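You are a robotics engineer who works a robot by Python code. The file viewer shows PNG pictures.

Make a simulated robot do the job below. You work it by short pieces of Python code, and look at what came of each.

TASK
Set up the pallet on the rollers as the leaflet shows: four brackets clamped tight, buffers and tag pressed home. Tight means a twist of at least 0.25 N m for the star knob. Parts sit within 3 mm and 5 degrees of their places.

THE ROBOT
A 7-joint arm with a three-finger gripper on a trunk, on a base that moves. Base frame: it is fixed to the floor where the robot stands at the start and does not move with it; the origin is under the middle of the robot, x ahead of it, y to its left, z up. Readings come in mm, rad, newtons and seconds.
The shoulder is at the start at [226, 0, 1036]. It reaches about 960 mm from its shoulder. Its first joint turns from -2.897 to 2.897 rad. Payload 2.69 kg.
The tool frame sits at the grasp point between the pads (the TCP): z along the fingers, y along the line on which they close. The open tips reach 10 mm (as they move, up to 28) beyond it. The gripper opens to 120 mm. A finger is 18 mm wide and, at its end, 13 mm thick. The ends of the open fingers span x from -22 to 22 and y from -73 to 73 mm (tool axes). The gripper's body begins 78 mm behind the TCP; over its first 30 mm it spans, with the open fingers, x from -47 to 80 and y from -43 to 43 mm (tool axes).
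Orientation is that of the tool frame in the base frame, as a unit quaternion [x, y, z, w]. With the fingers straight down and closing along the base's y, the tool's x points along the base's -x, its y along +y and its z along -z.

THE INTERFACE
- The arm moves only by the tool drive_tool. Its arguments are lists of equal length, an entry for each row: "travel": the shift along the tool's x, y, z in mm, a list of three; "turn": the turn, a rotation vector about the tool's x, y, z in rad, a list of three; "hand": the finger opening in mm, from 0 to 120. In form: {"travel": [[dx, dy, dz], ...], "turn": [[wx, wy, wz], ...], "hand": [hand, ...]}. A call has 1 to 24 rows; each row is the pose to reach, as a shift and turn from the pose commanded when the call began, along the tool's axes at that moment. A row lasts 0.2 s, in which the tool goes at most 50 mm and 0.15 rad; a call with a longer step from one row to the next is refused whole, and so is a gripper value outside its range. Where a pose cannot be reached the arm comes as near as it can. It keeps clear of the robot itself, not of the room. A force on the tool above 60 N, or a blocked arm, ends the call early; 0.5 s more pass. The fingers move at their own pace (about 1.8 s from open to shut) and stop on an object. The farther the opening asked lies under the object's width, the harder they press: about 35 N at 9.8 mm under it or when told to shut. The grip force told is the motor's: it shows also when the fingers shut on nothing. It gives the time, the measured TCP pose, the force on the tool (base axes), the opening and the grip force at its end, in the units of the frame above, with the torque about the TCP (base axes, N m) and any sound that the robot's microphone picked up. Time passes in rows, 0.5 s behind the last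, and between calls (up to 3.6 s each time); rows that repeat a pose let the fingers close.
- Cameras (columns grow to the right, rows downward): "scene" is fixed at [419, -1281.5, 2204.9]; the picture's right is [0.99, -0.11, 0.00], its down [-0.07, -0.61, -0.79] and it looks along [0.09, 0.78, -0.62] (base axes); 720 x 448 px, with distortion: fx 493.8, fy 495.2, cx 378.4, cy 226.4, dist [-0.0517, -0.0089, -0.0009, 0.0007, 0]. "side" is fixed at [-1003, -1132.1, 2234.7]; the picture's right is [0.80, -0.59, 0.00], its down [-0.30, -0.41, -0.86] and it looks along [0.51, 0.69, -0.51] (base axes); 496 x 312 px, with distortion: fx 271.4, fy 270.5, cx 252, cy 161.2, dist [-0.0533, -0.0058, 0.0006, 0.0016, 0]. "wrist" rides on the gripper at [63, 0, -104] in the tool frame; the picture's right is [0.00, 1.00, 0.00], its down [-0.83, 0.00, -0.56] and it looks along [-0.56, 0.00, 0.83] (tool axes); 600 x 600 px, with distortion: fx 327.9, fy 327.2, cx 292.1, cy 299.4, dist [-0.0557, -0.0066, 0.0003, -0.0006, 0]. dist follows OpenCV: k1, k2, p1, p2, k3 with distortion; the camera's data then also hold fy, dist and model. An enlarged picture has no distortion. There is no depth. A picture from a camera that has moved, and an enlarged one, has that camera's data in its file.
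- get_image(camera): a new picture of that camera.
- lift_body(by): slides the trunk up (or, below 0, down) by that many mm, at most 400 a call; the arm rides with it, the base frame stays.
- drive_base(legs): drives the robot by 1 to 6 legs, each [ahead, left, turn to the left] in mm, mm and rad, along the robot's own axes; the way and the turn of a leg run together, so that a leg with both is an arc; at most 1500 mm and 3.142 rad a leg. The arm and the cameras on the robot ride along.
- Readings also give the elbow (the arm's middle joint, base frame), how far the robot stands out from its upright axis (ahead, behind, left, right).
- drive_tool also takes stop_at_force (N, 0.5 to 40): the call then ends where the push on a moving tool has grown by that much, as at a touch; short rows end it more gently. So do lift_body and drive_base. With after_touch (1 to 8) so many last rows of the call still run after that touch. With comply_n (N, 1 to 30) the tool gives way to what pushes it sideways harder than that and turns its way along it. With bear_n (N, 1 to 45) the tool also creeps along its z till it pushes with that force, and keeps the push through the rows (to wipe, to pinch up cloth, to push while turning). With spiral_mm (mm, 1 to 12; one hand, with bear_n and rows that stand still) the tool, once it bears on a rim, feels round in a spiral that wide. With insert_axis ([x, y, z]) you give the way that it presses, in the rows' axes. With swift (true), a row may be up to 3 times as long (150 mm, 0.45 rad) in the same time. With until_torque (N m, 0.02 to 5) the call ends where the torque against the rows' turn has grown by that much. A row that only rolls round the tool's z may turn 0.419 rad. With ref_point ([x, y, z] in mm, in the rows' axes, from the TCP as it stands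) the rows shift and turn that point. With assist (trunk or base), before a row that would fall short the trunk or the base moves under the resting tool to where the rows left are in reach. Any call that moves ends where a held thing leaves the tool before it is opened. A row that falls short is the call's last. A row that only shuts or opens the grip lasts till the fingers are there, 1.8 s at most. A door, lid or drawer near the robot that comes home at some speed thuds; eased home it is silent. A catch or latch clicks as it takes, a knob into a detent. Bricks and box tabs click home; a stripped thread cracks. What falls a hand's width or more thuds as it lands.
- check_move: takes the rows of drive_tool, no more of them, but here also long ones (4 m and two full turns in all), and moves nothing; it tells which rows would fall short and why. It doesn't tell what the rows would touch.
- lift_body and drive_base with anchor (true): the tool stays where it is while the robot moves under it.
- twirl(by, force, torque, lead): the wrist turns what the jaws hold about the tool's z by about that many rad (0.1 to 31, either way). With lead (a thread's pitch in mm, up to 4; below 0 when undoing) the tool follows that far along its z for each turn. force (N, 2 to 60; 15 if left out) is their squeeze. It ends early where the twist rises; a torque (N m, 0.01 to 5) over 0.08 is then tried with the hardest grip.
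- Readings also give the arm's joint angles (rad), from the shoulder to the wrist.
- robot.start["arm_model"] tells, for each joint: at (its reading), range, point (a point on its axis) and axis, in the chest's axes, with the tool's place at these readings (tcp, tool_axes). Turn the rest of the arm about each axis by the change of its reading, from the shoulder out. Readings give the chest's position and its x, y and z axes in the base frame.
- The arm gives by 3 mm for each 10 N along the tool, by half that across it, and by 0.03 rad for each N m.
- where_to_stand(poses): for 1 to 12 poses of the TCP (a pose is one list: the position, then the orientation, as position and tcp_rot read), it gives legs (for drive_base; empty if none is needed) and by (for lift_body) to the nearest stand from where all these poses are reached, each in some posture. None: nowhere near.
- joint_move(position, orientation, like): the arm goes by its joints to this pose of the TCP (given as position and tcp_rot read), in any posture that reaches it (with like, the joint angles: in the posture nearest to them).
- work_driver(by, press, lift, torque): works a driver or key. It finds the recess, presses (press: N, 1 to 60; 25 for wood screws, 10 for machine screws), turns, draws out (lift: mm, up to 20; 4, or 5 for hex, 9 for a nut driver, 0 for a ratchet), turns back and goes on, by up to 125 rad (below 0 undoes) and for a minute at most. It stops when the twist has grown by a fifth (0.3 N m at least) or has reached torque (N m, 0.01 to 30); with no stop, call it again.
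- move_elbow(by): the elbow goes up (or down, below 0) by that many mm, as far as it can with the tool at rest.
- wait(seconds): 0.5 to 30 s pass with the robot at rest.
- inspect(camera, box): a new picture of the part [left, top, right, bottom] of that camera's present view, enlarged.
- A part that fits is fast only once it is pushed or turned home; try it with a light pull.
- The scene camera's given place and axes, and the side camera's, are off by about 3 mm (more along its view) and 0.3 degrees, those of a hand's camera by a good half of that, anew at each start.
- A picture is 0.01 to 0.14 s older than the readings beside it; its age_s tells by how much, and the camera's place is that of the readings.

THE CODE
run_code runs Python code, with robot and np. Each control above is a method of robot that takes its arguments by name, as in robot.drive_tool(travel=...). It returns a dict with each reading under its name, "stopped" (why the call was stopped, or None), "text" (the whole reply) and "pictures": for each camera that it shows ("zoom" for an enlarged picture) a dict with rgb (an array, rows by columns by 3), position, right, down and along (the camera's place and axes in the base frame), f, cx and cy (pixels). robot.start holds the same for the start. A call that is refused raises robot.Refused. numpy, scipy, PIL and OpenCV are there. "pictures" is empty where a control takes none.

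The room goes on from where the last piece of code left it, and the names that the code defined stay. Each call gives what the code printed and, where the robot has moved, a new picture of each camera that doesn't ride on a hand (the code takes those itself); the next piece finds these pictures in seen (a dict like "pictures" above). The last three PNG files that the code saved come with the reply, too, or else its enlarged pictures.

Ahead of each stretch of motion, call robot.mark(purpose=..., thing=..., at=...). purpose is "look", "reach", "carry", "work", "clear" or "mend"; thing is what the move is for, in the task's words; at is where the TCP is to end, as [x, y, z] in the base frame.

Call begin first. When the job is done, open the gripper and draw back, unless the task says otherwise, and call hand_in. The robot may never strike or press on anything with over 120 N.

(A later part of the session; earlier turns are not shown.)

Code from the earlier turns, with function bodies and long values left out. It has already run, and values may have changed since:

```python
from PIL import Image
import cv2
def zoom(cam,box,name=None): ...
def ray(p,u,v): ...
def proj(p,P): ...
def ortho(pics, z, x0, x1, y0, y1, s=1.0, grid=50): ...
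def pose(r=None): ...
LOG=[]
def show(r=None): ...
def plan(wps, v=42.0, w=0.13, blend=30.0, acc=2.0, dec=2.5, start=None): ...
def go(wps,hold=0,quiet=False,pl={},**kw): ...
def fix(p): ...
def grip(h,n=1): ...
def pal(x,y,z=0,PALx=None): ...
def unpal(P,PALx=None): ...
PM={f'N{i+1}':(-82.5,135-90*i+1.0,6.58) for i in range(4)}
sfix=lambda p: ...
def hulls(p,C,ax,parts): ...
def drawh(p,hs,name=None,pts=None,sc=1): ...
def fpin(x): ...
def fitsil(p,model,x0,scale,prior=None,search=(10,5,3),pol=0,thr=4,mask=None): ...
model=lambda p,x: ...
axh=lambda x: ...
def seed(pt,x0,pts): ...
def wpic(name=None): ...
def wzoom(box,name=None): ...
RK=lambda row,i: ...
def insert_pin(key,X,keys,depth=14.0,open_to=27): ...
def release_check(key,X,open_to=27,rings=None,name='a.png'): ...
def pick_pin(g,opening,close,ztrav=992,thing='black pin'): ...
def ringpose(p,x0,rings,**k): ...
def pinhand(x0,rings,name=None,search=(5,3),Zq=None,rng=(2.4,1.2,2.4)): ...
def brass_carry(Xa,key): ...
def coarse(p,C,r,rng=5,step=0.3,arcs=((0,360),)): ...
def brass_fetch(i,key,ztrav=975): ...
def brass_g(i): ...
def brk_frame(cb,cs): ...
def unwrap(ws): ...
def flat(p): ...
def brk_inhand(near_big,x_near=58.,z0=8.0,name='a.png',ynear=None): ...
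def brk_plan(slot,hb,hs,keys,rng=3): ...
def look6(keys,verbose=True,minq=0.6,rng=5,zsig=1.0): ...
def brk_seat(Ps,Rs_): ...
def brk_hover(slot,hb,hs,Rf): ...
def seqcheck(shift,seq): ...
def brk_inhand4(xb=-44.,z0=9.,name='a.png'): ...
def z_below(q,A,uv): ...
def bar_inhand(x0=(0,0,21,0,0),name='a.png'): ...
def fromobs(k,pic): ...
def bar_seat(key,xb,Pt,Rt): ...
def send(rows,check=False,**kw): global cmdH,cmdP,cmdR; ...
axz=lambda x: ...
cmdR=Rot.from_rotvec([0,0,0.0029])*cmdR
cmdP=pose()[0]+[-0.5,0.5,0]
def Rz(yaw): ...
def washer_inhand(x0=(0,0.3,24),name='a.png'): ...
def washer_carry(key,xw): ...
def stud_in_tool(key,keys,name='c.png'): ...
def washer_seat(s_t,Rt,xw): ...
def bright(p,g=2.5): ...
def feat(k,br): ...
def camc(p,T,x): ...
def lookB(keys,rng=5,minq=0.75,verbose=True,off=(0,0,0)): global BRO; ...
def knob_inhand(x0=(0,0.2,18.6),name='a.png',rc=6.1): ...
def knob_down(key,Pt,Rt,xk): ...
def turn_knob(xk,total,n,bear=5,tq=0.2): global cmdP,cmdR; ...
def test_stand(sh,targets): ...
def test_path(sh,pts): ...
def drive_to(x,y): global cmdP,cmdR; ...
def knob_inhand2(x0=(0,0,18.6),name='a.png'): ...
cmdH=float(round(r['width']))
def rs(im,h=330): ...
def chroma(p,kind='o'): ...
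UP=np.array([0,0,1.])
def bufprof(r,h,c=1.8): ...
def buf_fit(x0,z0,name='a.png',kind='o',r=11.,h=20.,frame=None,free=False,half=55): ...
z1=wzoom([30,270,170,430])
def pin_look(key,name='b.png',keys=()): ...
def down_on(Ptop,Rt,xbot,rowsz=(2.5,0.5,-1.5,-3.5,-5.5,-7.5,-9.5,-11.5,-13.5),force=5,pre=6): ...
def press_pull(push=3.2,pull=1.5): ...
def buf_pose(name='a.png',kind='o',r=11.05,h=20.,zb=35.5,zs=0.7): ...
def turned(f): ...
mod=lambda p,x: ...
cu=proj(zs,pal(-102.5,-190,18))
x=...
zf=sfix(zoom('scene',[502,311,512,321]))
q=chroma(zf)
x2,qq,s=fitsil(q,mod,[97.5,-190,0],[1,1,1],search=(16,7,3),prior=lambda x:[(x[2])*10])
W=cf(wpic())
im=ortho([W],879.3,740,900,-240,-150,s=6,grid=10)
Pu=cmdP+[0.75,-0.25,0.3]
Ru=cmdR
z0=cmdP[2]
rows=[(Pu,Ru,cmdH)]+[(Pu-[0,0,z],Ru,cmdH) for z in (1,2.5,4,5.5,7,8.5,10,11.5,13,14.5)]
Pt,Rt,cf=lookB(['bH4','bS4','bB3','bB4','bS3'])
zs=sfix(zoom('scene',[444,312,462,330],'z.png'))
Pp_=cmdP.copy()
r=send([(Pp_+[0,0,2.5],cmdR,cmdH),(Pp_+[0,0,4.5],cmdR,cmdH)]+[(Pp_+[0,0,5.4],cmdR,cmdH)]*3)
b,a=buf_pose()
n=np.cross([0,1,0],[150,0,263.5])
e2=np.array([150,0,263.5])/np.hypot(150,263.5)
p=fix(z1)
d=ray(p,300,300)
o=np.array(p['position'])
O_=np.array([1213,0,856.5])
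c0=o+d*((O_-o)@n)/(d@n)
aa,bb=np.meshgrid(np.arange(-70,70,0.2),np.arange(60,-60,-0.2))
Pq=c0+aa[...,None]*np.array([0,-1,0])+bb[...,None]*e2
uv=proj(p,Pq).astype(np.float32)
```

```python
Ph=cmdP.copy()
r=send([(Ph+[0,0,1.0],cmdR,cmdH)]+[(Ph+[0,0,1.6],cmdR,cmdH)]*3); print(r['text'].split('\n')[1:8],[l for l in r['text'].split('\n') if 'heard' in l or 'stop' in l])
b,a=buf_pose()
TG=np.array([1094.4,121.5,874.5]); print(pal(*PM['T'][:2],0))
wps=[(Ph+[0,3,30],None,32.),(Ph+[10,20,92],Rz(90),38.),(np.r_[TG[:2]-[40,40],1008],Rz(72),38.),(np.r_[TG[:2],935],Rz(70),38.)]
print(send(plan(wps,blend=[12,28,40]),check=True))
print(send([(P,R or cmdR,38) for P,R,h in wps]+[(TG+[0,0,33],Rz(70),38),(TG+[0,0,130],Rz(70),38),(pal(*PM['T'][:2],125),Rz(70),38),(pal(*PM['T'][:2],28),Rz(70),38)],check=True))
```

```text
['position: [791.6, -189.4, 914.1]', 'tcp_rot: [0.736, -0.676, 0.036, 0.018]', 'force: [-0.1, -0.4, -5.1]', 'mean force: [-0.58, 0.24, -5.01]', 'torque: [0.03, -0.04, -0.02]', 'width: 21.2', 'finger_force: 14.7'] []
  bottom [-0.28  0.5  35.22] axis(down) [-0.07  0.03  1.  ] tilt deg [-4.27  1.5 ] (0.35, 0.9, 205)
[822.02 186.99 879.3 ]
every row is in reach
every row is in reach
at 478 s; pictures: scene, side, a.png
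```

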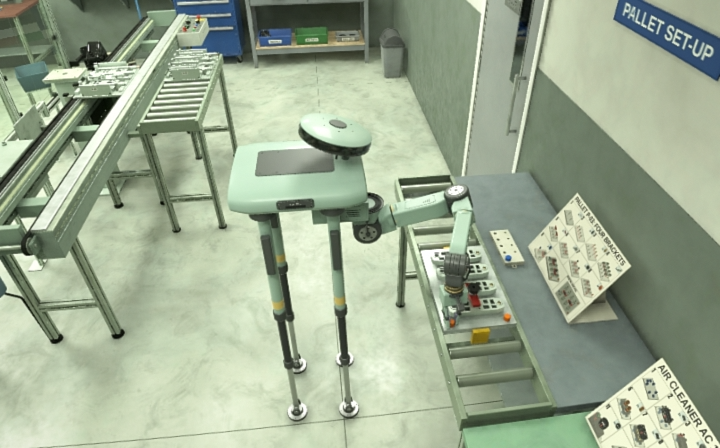

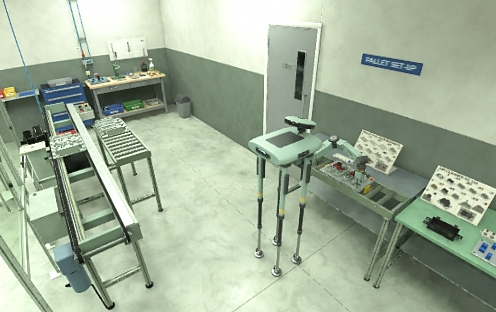

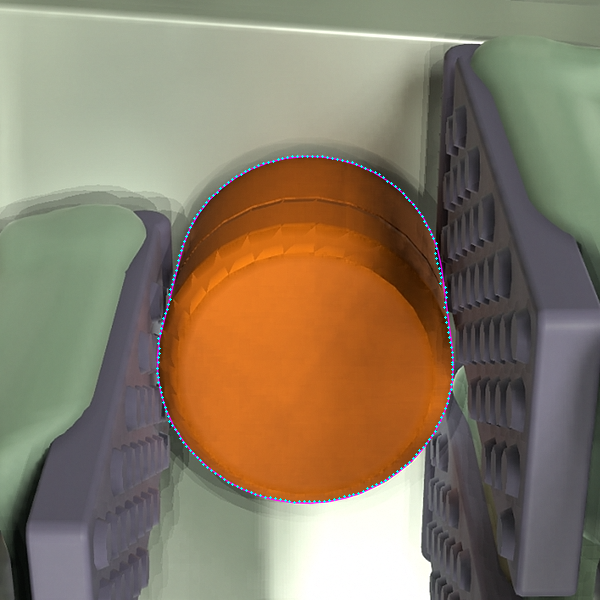

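```python
robot.mark(purpose='clear',thing='second orange buffer',at=[float(v) for v in Ph+[10,20,92]])
r=send([(Ph+[0,0,0.5],cmdR,cmdH),(Ph+[0,0,0.5],cmdR,32.)]); show()
robot.mark(purpose='reach',thing='blue tag',at=[1094.4,121.5,907.5])
go(wps,pl=dict(blend=[12,28,40]))
dz=cmdP[2]-pose()[0][2]
x=buf_fit(TG,874.5+dz,kind='b',r=12,h=14,free=True); p=wpic('w.png')
zs=sfix(zoom('scene',[444,312,462,330],'z.png')); q=chroma(zs)
mod=lambda p,x:hulls(p,pal(x[0],x[1],x[2]),UP,bufprof(11.0,20))
x2,qq,s=fitsil(q,mod,[-102.3,-190,0],[1,1,1],search=(16,7,3),prior=lambda x:[(x[1]+190)*10]); print('near buffer',x2,s)
```

```text
t 478.7 pos [ 791.1 -190.1  915.7] ypr [94.8  -1.64 -4.31] F [0.7, -0.4, -0.4] T [0.0, 0.0, 0.0] w 31.6 ff 0.0 stop None q [0.0, 1.878, 1.47, 1.923, 1.302, 1.496, -0.438]
t 482.1 pos [1095.4  120.4  932.6] ypr [69.8  -0.19  0.13] F [-0.2, -0.7, 0.6] T [0.02, 0.0, 0.03] w 37.7 ff 0.1 stop None q [-0.576, 1.782, 1.452, 1.456, 1.375, 1.712, 1.033]
   meas-cmd [ 1.  -1.1 -2.4] [ 0.3   1.73 -3.55] rows 15
    ["joints allow a turn about the tool's z of: [1.92, -4.189]"]
  fit [1093.43  121.79   12.06   14.15] (0.4, 0.81, 182)
near buffer [-102.2  -189.99   -0.19] (0.87, 0.65, 72)
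at 482 s; pictures: scene, side, a.png, w.png, z.png
```

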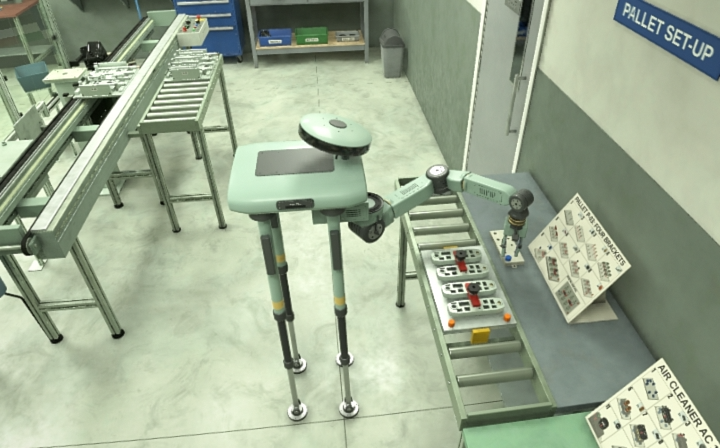

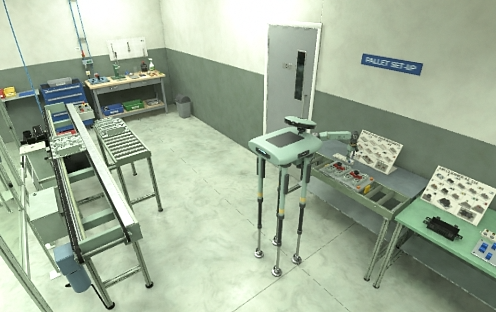

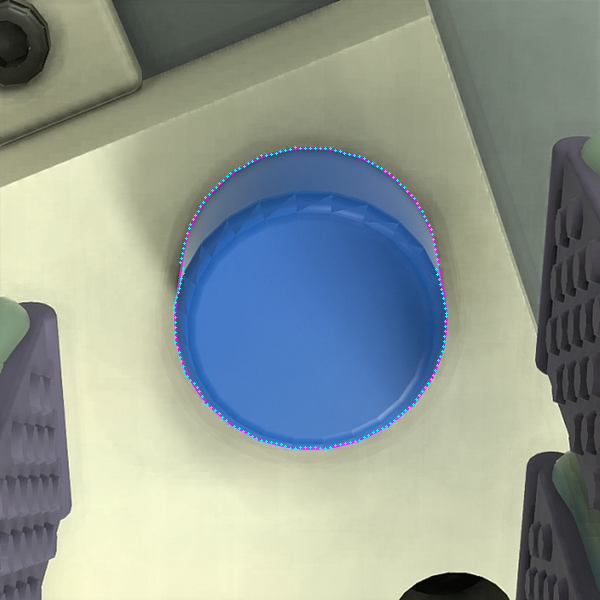

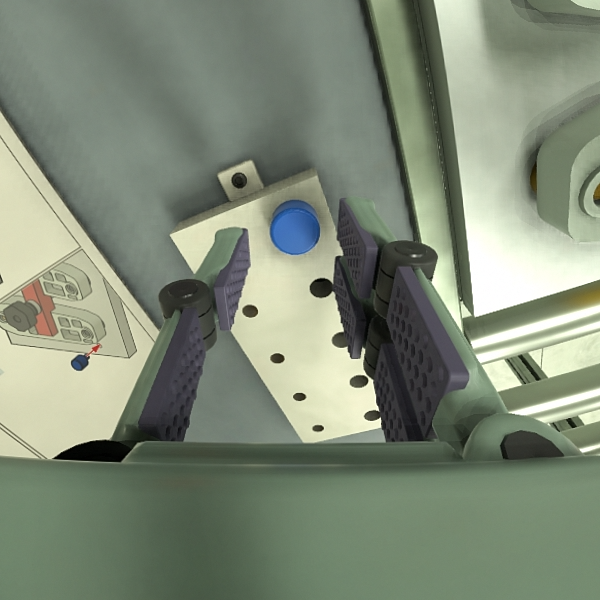

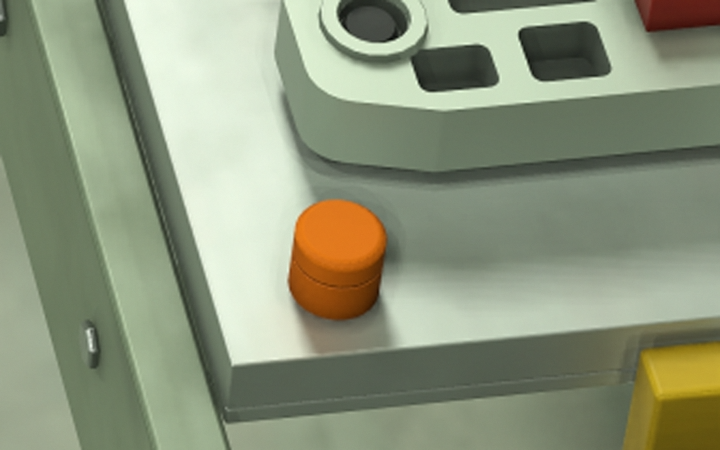

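```python
G=np.array([x[0],x[1],874.5+dz+3+30.3])
go([(G+[0,0,12],None,None),(G,None,None)],pl=dict(blend=6,v=18))
zc=pose()[0][2]-874.5
xb=buf_fit((0,0),-zc,frame=flat,kind='b',r=12.05,h=14,free=True); print('in tool',xb[:2]*[-1,1],zc)
if np.hypot(*xb[:2])<1.6:
    grip(18.0); b,a=buf_pose(kind='b',r=12.05,h=14.,zb=zc)
```

```text
t 483.3 pos [1094.   122.1  907.4] ypr [69.8  -0.12  0.23] F [0.5, 0.5, 0.6] T [-0.01, 0.0, 0.01] w 37.7 ff 0.1 stop None q [-0.586, 1.751, 1.478, 1.487, 1.403, 1.677, 1.023]
   meas-cmd [ 0.57  0.31 -2.8 ] [ 1.94  2.87 -3.55] rows 4
    ["joints allow a turn about the tool's z of: [1.92, -4.189]"]
  fit [-0.59 -0.05 12.12 13.79] (0.54, 0.73, 211)
in tool [ 0.59 -0.05] 32.89999999999998
t 484.1 pos [1094.1  122.1  907.3] ypr [69.96 -0.19  0.13] F [0.2, -0.1, -0.1] T [0.05, -0.02, 0.02] w 23.6 ff 17.4 stop None q [-0.586, 1.751, 1.478, 1.487, 1.403, 1.677, 1.023]
  bottom [ 0.9   0.2  33.46] axis(down) [0.08 0.   1.  ] tilt deg [4.79 0.04] (0.74, 0.58, 210)
at 484 s; pictures: scene, side, a.png
```

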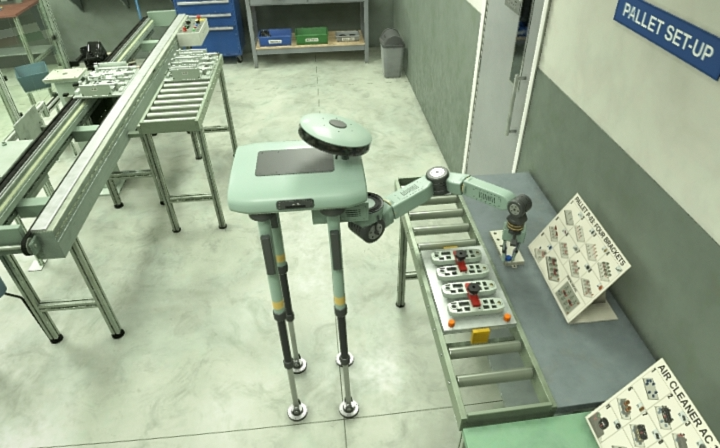

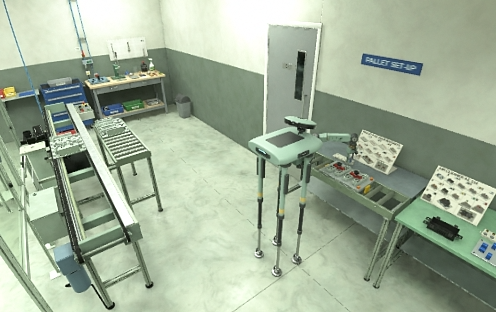

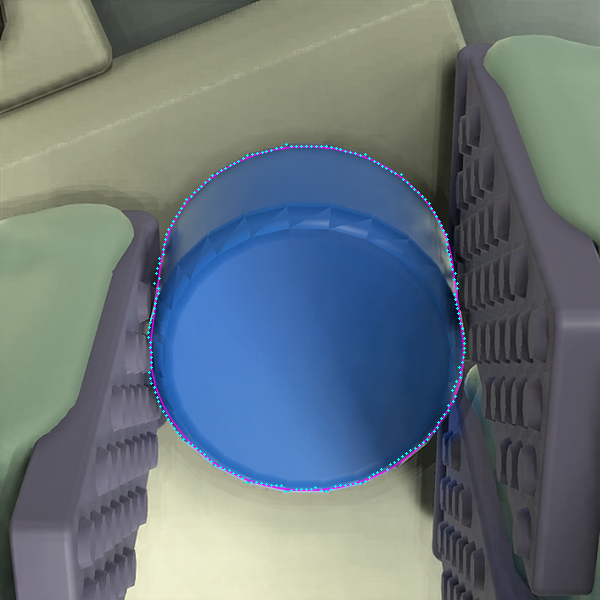

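```python
Tref=flat(wzoom([237,190,347,300])); xb0=buf_fit((0,0),-32.9,frame=flat,kind='b',r=12.05,h=14,free=True,name=None)
robot.mark(purpose='carry',thing='blue tag',at=[float(v) for v in pal(*PM['T'][:2],33)])
Rn=Rz(70); Pn=pal(*PM['T'][:2],0)-Rn.apply([9,0,45+22])
P0=cmdP.copy()
wps=[(P0+[0,0,98],None,None),(np.r_[Pn[:2]+[14,0],1005],Rn,None),(Pn,Rn,None)]
rows=[(P0+[0,0,z],cmdR,cmdH) for z in (3,9,18)]+plan(wps,blend=[45,32],v=36,start=(P0+[0,0,18],cmdR,cmdH),acc=1.7)
t=send(rows,check=True); print(t,len(rows))
if 'every' in t:
    r=send(rows); show(); print(r['text'].split('\n')[14:])
    Tnow=flat(wzoom([237,190,347,300])); xb=buf_fit((0,0),-32.9,frame=flat,kind='b',r=12.05,h=14,free=True,name=None)
    Image.fromarray(np.hstack([Tref['rgb'],Tnow['rgb']])).save('a.png')
    Pt,Rt,cf=lookB(['T','bB1','bS1','bH1','bB2'])
    print('hole in tool',Rt.inv().apply(pal(*PM['T'][:2],0)-Pt)); p=wpic('w.png')
    u,v=proj(sfix(seen['scene']),pal(*PM['T'][:2],30)); zs=sfix(zoom('scene',[int(u-15),int(v-10),int(u+15),int(v+10)],'z.png'))
```

```text
fit [-0.67  0.15 12.09 13.85] (0.85, 0.52, 210)
every row is in reach 16
t 487.7 pos [826.5 195.  945.3] ypr [69.96 -0.19  0.13] F [0.4, -0.3, 0.5] T [0.05, 0.0, 0.01] w 23.6 ff 16.5 stop None q [-1.19, 1.768, 1.136, 2.396, 1.121, 1.709, 0.656]
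['chest axes: [[0.9999, 0.0157, 0.0], [-0.0157, 0.9999, 0.0], [0.0, 0.0, 1.0]]']
  fit [-0.77  0.14 11.99 14.55] (0.68, 0.62, 211)
   T [-0.24  0.11  0.  ] 5.61 0.88 
   bB1 [-0.2  -0.57  0.  ] 9.06 1.0 
   bH1 [-1.45 -3.38  0.  ] 4.02 0.09 skip
  true-cmd [ 0.43  0.41 -1.71] read-cmd [ 1.74 -0.31 -1.03] rot-cmd [ 1.55 -0.87 -5.4 ] res [-0.3 -0.1  0.3  0.1]
  brackets [-0.81 -0.07  0.09  0.61  0.75 -0.1   0.8  -0.09 -0.    0.85 -0.69 -0.03  0.1   0.09]
hole in tool [ 9.64  0.23 65.27]
at 488 s; pictures: scene, side, a.png, w.png, z.png
```

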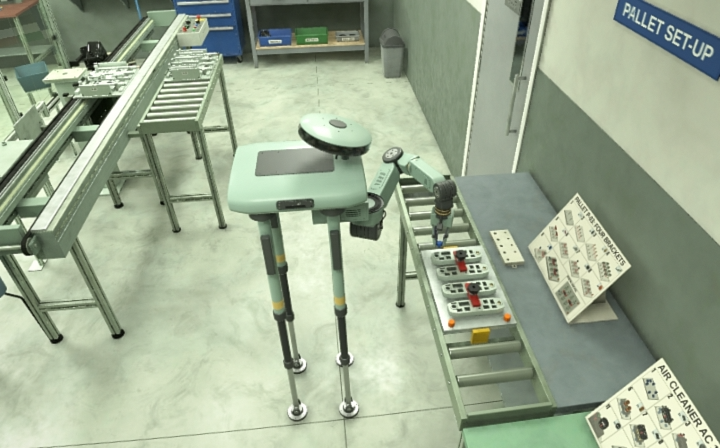

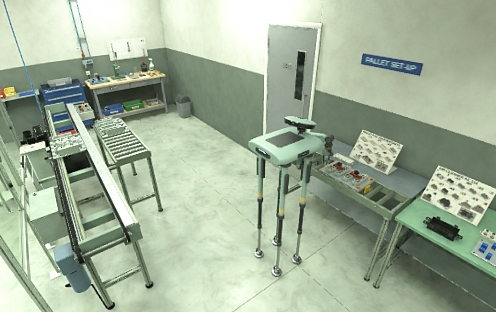

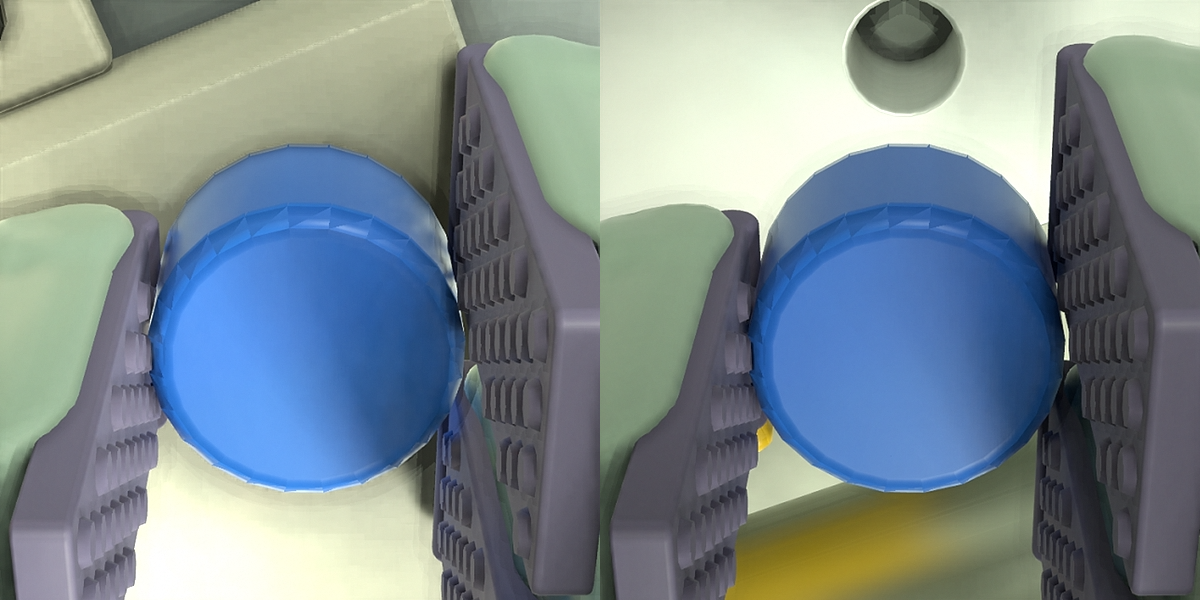

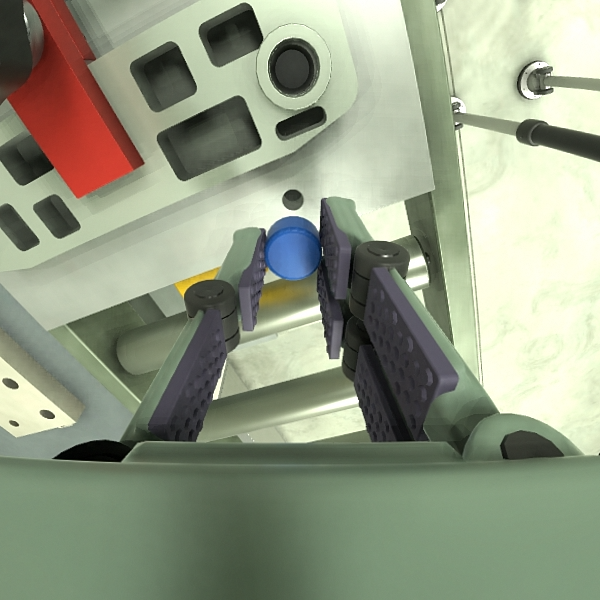

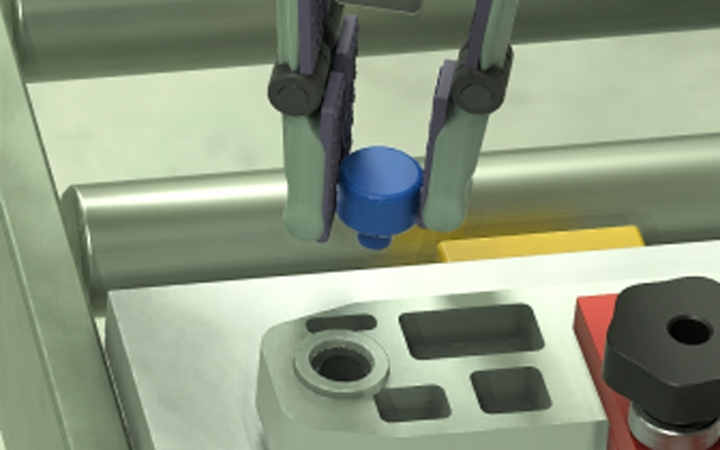

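```python
xt=np.array([0.7,0.15,44.9])
d=pal(*PM['T'][:2],0)-(Pt+Rt.apply(xt)); print(d, Rt.apply([0,0,1]))
Pa=cmdP+d
go([(Pa+[0,0,9],None,None),(Pa+[0,0,3],None,None)],pl=dict(v=9,blend=4,acc=1.5,dec=1.8))
Pt,Rt,cf=lookB(['bB1','bS1','bH1'])
d=pal(*PM['T'][:2],0)-(Pt+Rt.apply(xt)); print('left to go',d)
u,v=proj(sfix(seen['scene']),pal(*PM['T'][:2],30)); zs=sfix(zoom('scene',[int(u-15),int(v-10),int(u+15),int(v+10)],'z.png')); p=wpic('w.png')
```

```text
[ -3.06  -8.29 -20.42] [ 0.01  0.   -1.  ]
t 488.8 pos [822.1 187.3 928.2] ypr [69.96 -0.19  0.13] F [0.0, -0.6, 0.4] T [-0.02, -0.02, 0.02] w 23.6 ff 17.1 stop None q [-1.169, 1.761, 1.18, 2.426, 1.155, 1.677, 0.623]
   meas-cmd [ 0.4   0.27 -0.71] [ 0.3   1.72 -0.77] rows 4
    ["joints allow a turn about the tool's z of: [2.443, -1.571]"]
   bB1 [-0.3  -0.21  0.  ] 9.0 1.0 
   bH1 [-2.95 -4.03  0.  ] 3.89 0.16 skip
  true-cmd [ 0.47  0.18 -0.72] read-cmd [ 0.4   0.27 -0.71] rot-cmd [ 0.66 -0.34 -4.14] res [-0. -0.]
  brackets [-0.81 -0.07  0.09  0.61  0.75 -0.1   0.8  -0.09 -0.    0.85 -0.69 -0.03  0.1   0.09]
left to go [-0.01  0.26 -3.99]
at 489 s; pictures: scene, side, z.png, w.png
```

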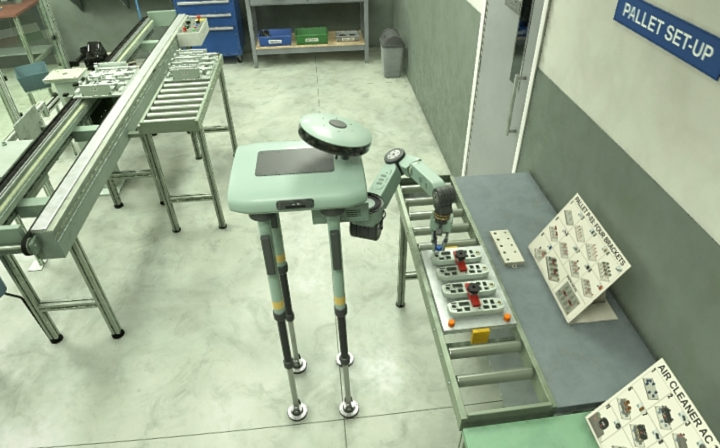

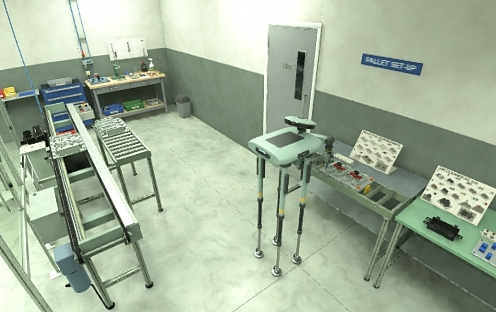

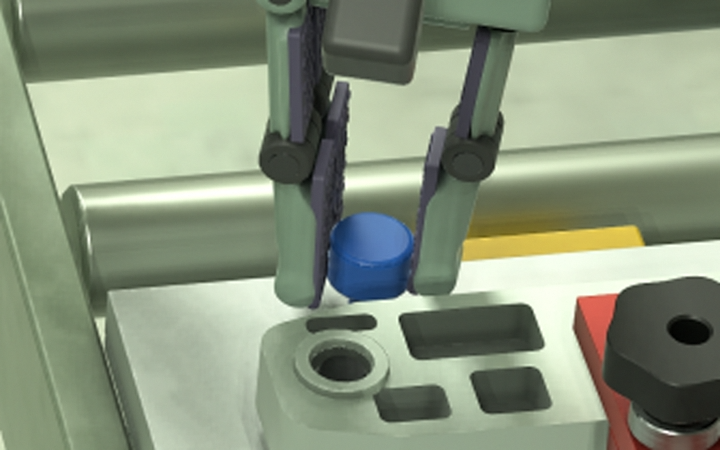

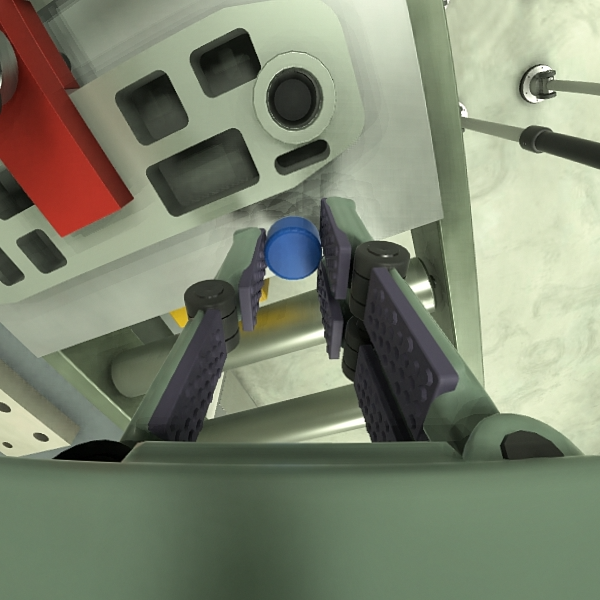

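```python
robot.mark(purpose='work',thing='blue tag',at=[float(v) for v in pal(*PM['T'][:2],33)])
Pa=cmdP+d; Ru=cmdR
rows=[(Pa+[0,0,z],Ru,cmdH) for z in (2,0,-1.5,-3,-5,-7,-9,-11,-12.5,-14,-15.5)]
r=send(rows,stop_at_force=10); show(); print('below the rim',Pa[2]-cmdP[2],r['text'].split('\n')[14:])
Tnow=flat(wzoom([237,190,347,300])); Image.fromarray(np.hstack([Tref['rgb'],Tnow['rgb']])).save('a.png')
Pt,Rt,cf=lookB(['bB1','bS1'])
print('cap bottom on pallet',unpal(Pt+Rt.apply([0.7,0.15,32.9])))
```

```text
t 491.3 pos [822.7 187.5 911.9] ypr [69.89 -0.44  0.17] F [1.9, -0.3, 9.1] T [0.01, -0.04, 0.02] w 23.6 ff 17.3 stop None q [-1.175, 1.74, 1.227, 2.447, 1.204, 1.656, 0.62]
below the rim 15.5 ['chest axes: [[0.9999, 0.0157, 0.0003], [-0.0157, 0.9999, 0.0], [-0.0003, 0.0, 1.0]]', 'heard: snap']
   bB1 [-0.55 -0.88  0.  ] 8.79 1.0 
  true-cmd [0.68 0.72 2.49] read-cmd [1.01 0.21 2.48] rot-cmd [-0.42 -2.37 -3.06] res [0. 0.]
  brackets [-0.81 -0.07  0.09  0.61  0.75 -0.1   0.8  -0.09 -0.    0.85 -0.69 -0.03  0.1   0.09]
cap bottom on pallet [-62.29 188.67  -0.29]
at 491 s; pictures: scene, side, a.png
```

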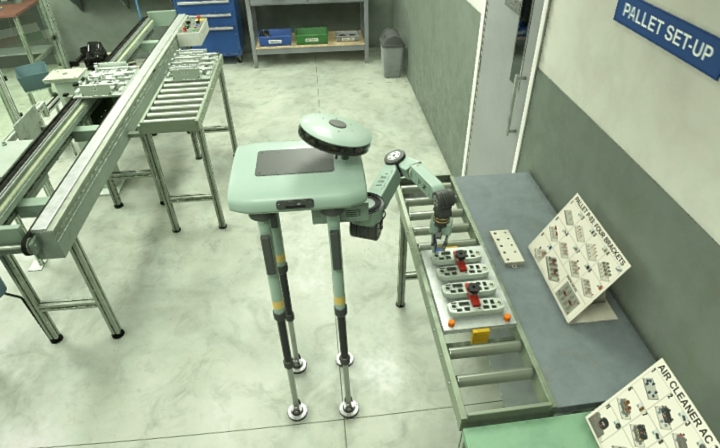

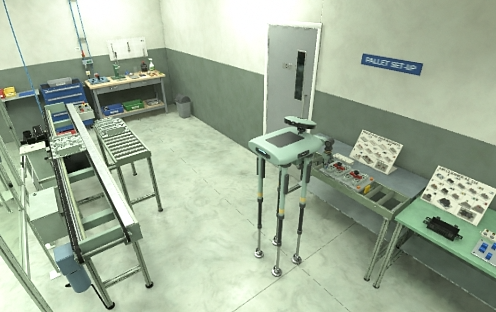

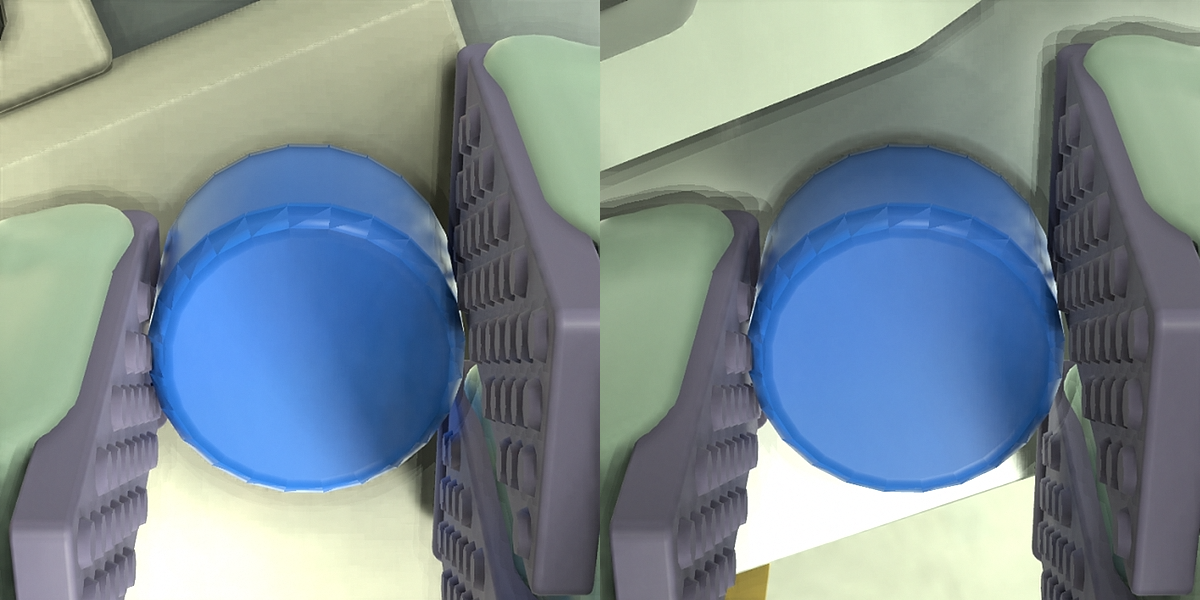

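```python
Pp_=cmdP.copy()
r=send([(Pp_+[0,0,2.5],cmdR,cmdH),(Pp_+[0,0,4.8],cmdR,cmdH)]+[(Pp_+[0,0,6.1],cmdR,cmdH)]*3); print(r['text'].split('\n')[1:8],[l for l in r['text'].split('\n') if 'heard' in l or 'stop' in l])
Tnow=flat(wzoom([237,190,347,300])); Image.fromarray(np.hstack([Tref['rgb'],Tnow['rgb']])).save('a.png')
```

```text
['position: [822.6, 187.3, 914.5]', 'tcp_rot: [-0.573, 0.82, -0.001, 0.003]', 'force: [1.1, 0.4, 0.1]', 'mean force: [2.42, -0.17, -2.06]', 'torque: [-0.02, -0.02, -0.02]', 'width: 23.6', 'finger_force: 17.2'] ['heard: pop']
at 493 s; pictures: scene, side, a.png
```

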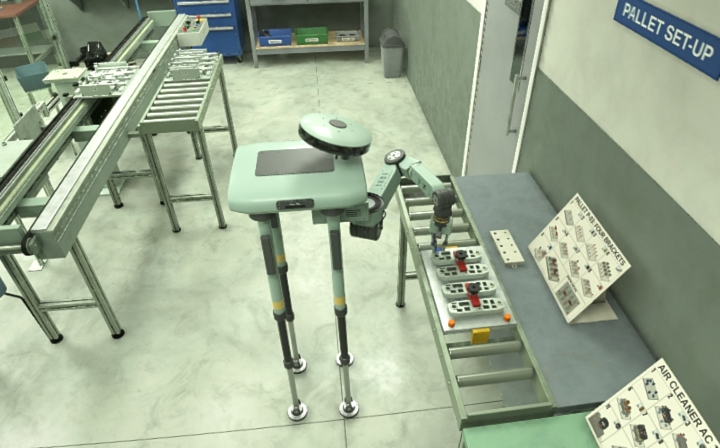

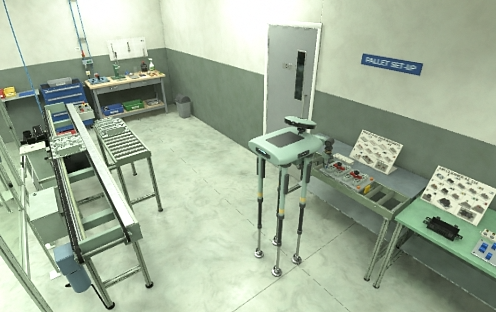

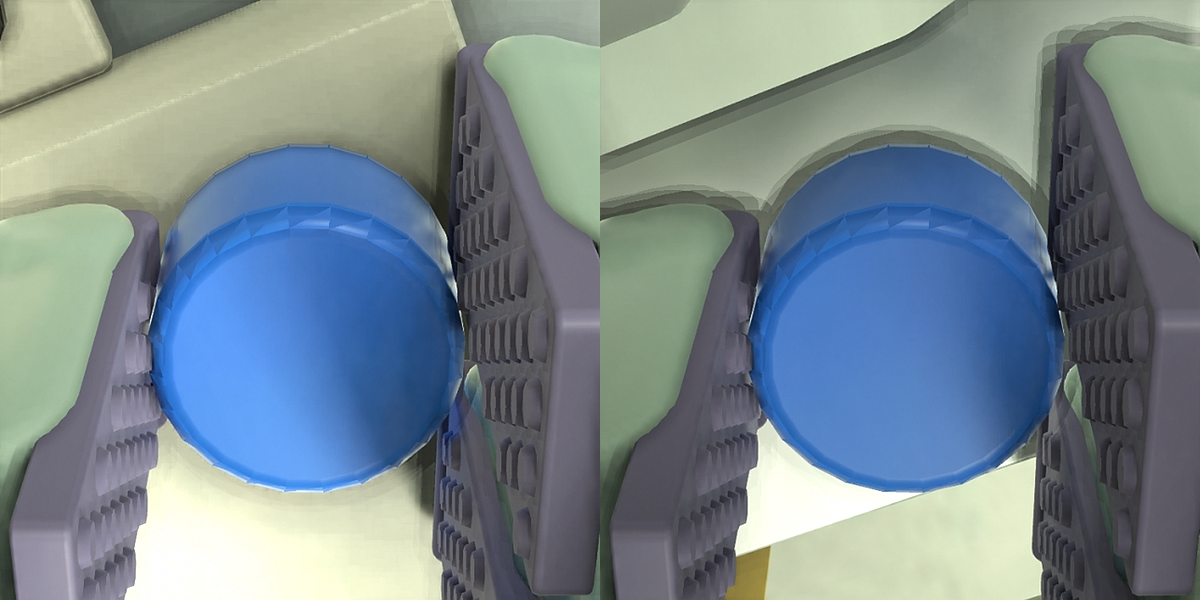

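```python
robot.mark(purpose='mend',thing='blue tag',at=[float(v) for v in pal(*PM['T'][:2],33)])
Pz=cmdP+[0.25,0,-2.6]   # command at which the cap just lies on the pallet
r=send([(Pz+[0,0,z],cmdR,cmdH) for z in (6,11,14,15)]); show(); print(r['text'].split('\n')[14:])
Pt,Rt,cf=lookB(['bB1','bS1']); d=pal(*PM['T'][:2],0)-(Pt+Rt.apply(xt)); print('left to go',d)
if np.hypot(*d[:2])<0.9:
    Pz=Pz+np.r_[0.6*d[:2],0]
    r=send([(Pz+[0,0,z],cmdR,cmdH) for z in (13.5,12,10.5,8.5,6.5,4.5,2.5,0.5,-1,-2.5,-4)],stop_at_force=15); show(); print(r['text'].split('\n')[14:])
    Pt,Rt,cf=lookB(['bB1','bS1'])
    print('cap bottom on pallet',unpal(Pt+Rt.apply([0.7,0.15,32.9])))
    Tnow=flat(wzoom([237,190,347,300])); Image.fromarray(np.hstack([Tref['rgb'],Tnow['rgb']])).save('a.png')
```

```text
t 493.5 pos [822.7 188.6 927. ] ypr [69.96 -0.28  0.2 ] F [0.3, -0.3, -0.6] T [0.01, 0.0, 0.01] w 23.6 ff 16.7 stop None q [-1.173, 1.758, 1.185, 2.428, 1.161, 1.676, 0.625]
['chest axes: [[0.9999, 0.0157, 0.0], [-0.0157, 0.9999, 0.0], [0.0, 0.0, 1.0]]']
   bB1 [ 0.22 -1.15  0.  ] 9.1 1.0 
  true-cmd [-0.04  1.12 -0.93] read-cmd [ 0.76  1.31 -0.92] rot-cmd [-0.97  0.79 -3.22] res [ 0. -0.]
  brackets [-0.81 -0.07  0.09  0.62  0.75 -0.1   0.8  -0.09 -0.    0.85 -0.69 -0.03  0.1   0.09]
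left to go [ 0.31 -0.86 -2.78]
at 494 s; pictures: scene, side, 991_zoom.png
```

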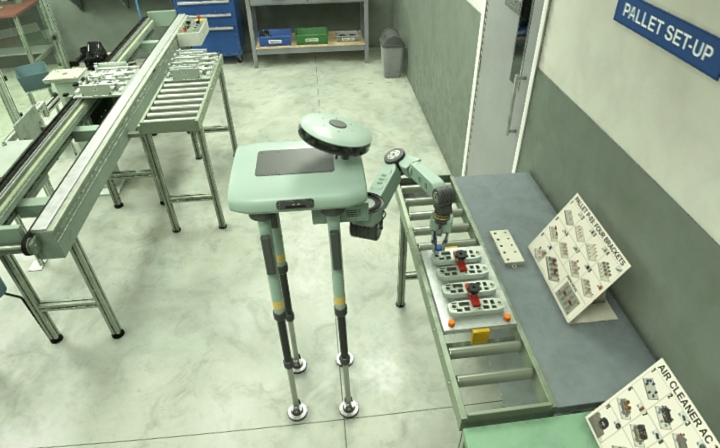

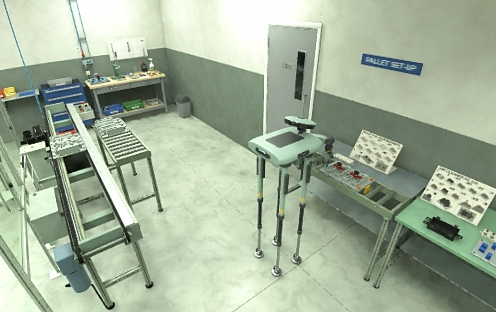

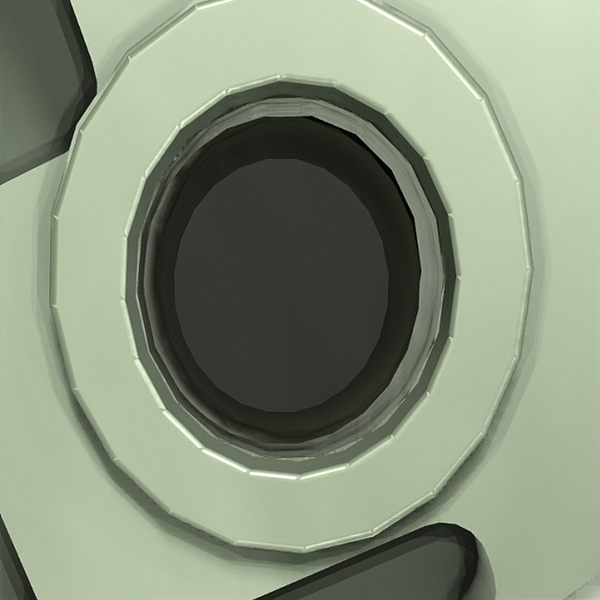

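```python
Pz=Pz+np.r_[0.55*d[:2],0]
r=send([(Pz+[0,0,z],cmdR,cmdH) for z in (13.5,12,10.5,8.5,6.5,4.5,2.5,0.5,-1,-2.5,-4)],stop_at_force=14); show(); print(r['text'].split('\n')[14:])
Pt,Rt,cf=lookB(['bB1','bS1'])
print('cap bottom on pallet',unpal(Pt+Rt.apply([0.7,0.15,32.9])),cmdP-Pz)
Tnow=flat(wzoom([237,190,347,300])); Image.fromarray(np.hstack([Tref['rgb'],Tnow['rgb']])).save('a.png')
```

```text
t 495.9 pos [823.6 186.2 912.3] ypr [69.89 -0.35  0.1 ] F [0.0, 0.8, 11.7] T [0.0, 0.03, 0.03] w 23.6 ff 16.8 stop None q [-1.171, 1.742, 1.227, 2.445, 1.204, 1.655, 0.62]
['chest axes: [[0.9999, 0.0157, 0.0006], [-0.0157, 0.9999, -0.0001], [-0.0006, 0.0001, 1.0]]', 'heard: snap']
   bB1 [-0.2  -1.26  0.  ] 8.82 1.0 
  true-cmd [0.34 1.06 3.42] read-cmd [ 1.49 -0.61  3.38] rot-cmd [-0.72 -2.16 -3.64] res [0.1 0. ]
  brackets [-0.81 -0.07  0.09  0.62  0.75 -0.1   0.8  -0.09 -0.    0.85 -0.7  -0.03  0.11  0.1 ]
cap bottom on pallet [-62.22 188.52   0.14] [ 0.  0. -4.]
at 496 s; pictures: scene, side, a.png
```

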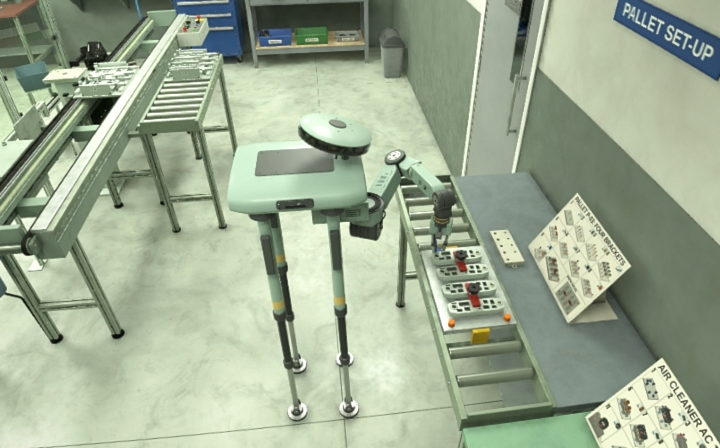

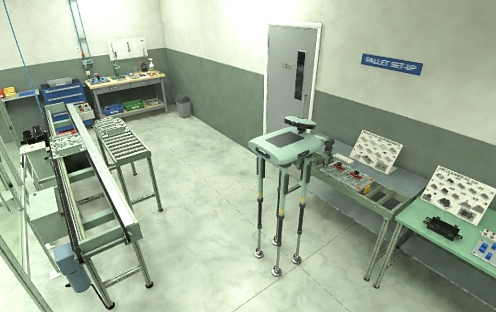

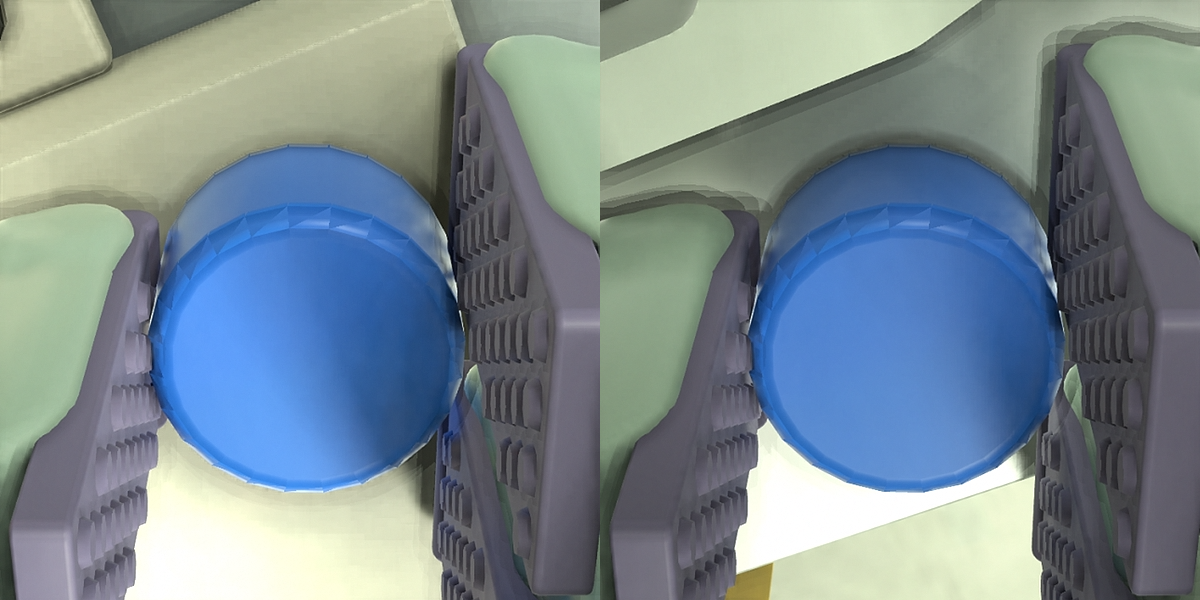

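```python
robot.mark(purpose='work',thing='blue tag',at=[float(v) for v in pal(*PM['T'][:2],33)])
r=send([(Pz+[0,0,-1.8],cmdR,cmdH),(Pz+[0,0,0],cmdR,cmdH)]+[(Pz+[0,0,0.8],cmdR,cmdH)]*4); print(r['text'].split('\n')[1:8],[l for l in r['text'].split('\n') if 'heard' in l or 'stop' in l])
Tn2=flat(wzoom([237,190,347,300])); Image.fromarray(np.hstack([Tnow['rgb'],Tn2['rgb']])).save('a.png')
```

```text
['position: [823.7, 186.2, 912.3]', 'tcp_rot: [-0.573, 0.82, 0.001, 0.003]', 'force: [-0.3, -0.4, -3.1]', 'mean force: [-0.09, 0.38, -3.29]', 'torque: [-0.04, -0.02, 0.03]', 'width: 23.6', 'finger_force: 16.8'] []
at 497 s; pictures: scene, side, a.png
```

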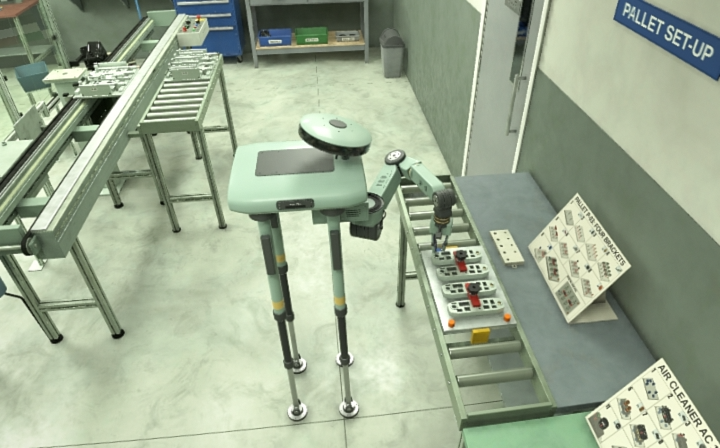

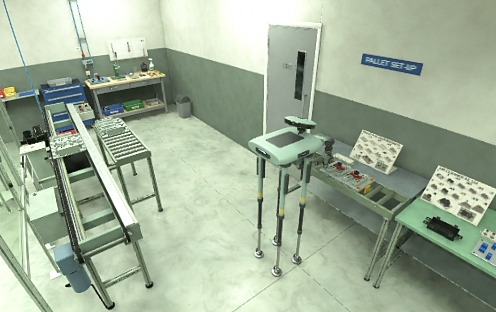

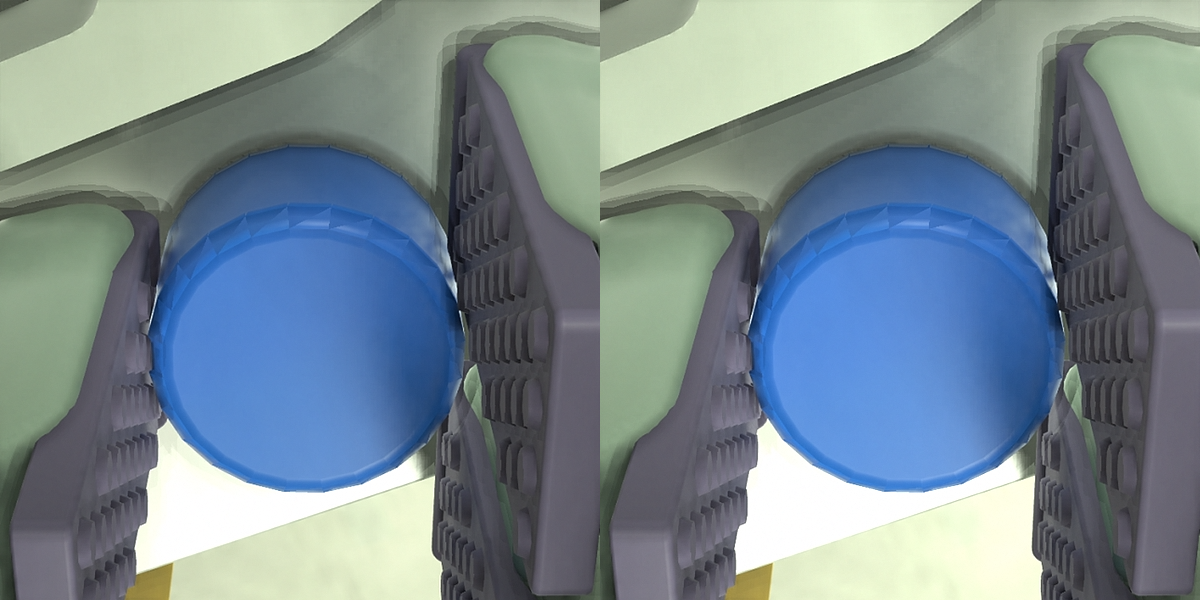

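```python
Pe=Pz+[0,25,175]
robot.mark(purpose='clear',thing='blue tag',at=[float(v) for v in Pe])
rows=[(Pz+[0,0,-0.4],cmdR,cmdH),(Pz+[0,0,-0.4],cmdR,33.)]+plan([(Pz+[0,0,75],None,33.),(Pe,None,80.)],blend=30,start=(Pz+[0,0,-0.4],cmdR,33.),v=36,acc=3)
rows+=[rows[-1]]*2
t=send(rows,check=True); print(t)
if 'every' in t:
    r=send(rows); show(); print(r['text'].split('\n')[14:])
    F1=sfix(zoom('scene',[410,235,530,345],'z.png'))
    Pt,Rt,cf=lookB(['bB1','bS1','bH1','bB2','bS2']); Wp=cf(wpic('w.png'))
    x=buf_fit(pal(*PM['T'][:2],0),879.3,kind='b',r=12.05,h=14,free=True,frame=cf,half=40); print('tag',unpal(np.r_[x[:2],879.3]))
```

```text
every row is in reach
t 499.9 pos [ 823.7  211.2 1085.9] ypr [69.89 -0.19  0.13] F [-0.8, 0.5, -0.5] T [0.02, -0.03, -0.01] w 80.2 ff 0.1 stop None q [-1.185, 1.911, 0.846, 2.131, 0.86, 1.93, 0.73]
['chest position: [433.7, 206.5, 1030.9]', 'chest axes: [[0.9999, 0.0157, 0.0], [-0.0157, 0.9999, 0.0], [0.0, 0.0, 1.0]]']
   bB1 [-1.17 -0.8   0.  ] 9.02 1.0 
   bS1 [-0.25 -0.24  0.  ] 6.94 0.99 
   bH1 [-4.77 -0.54  0.  ] 4.03 0.16 skip
   bS2 [-0.06 -0.54  0.  ] 6.93 0.99 
  true-cmd [ 1.4   0.61 -1.41] read-cmd [ 1.59 -0.61 -2.02] rot-cmd [-0.63 -0.85 -6.1 ] res [-0.1  0.3  0.7  0.1 -0.5 -0.3]
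  brackets [-0.81 -0.09  0.09  0.61  0.76 -0.09  0.8  -0.09 -0.    0.85 -0.69 -0.03  0.1   0.09]
  fit [822.92 188.23  12.41   3.03] (0.24, 1.0, 140)
tag [-61.58 189.43   0.  ]
at 500 s; pictures: scene, side, z.png, w.png, a.png
```

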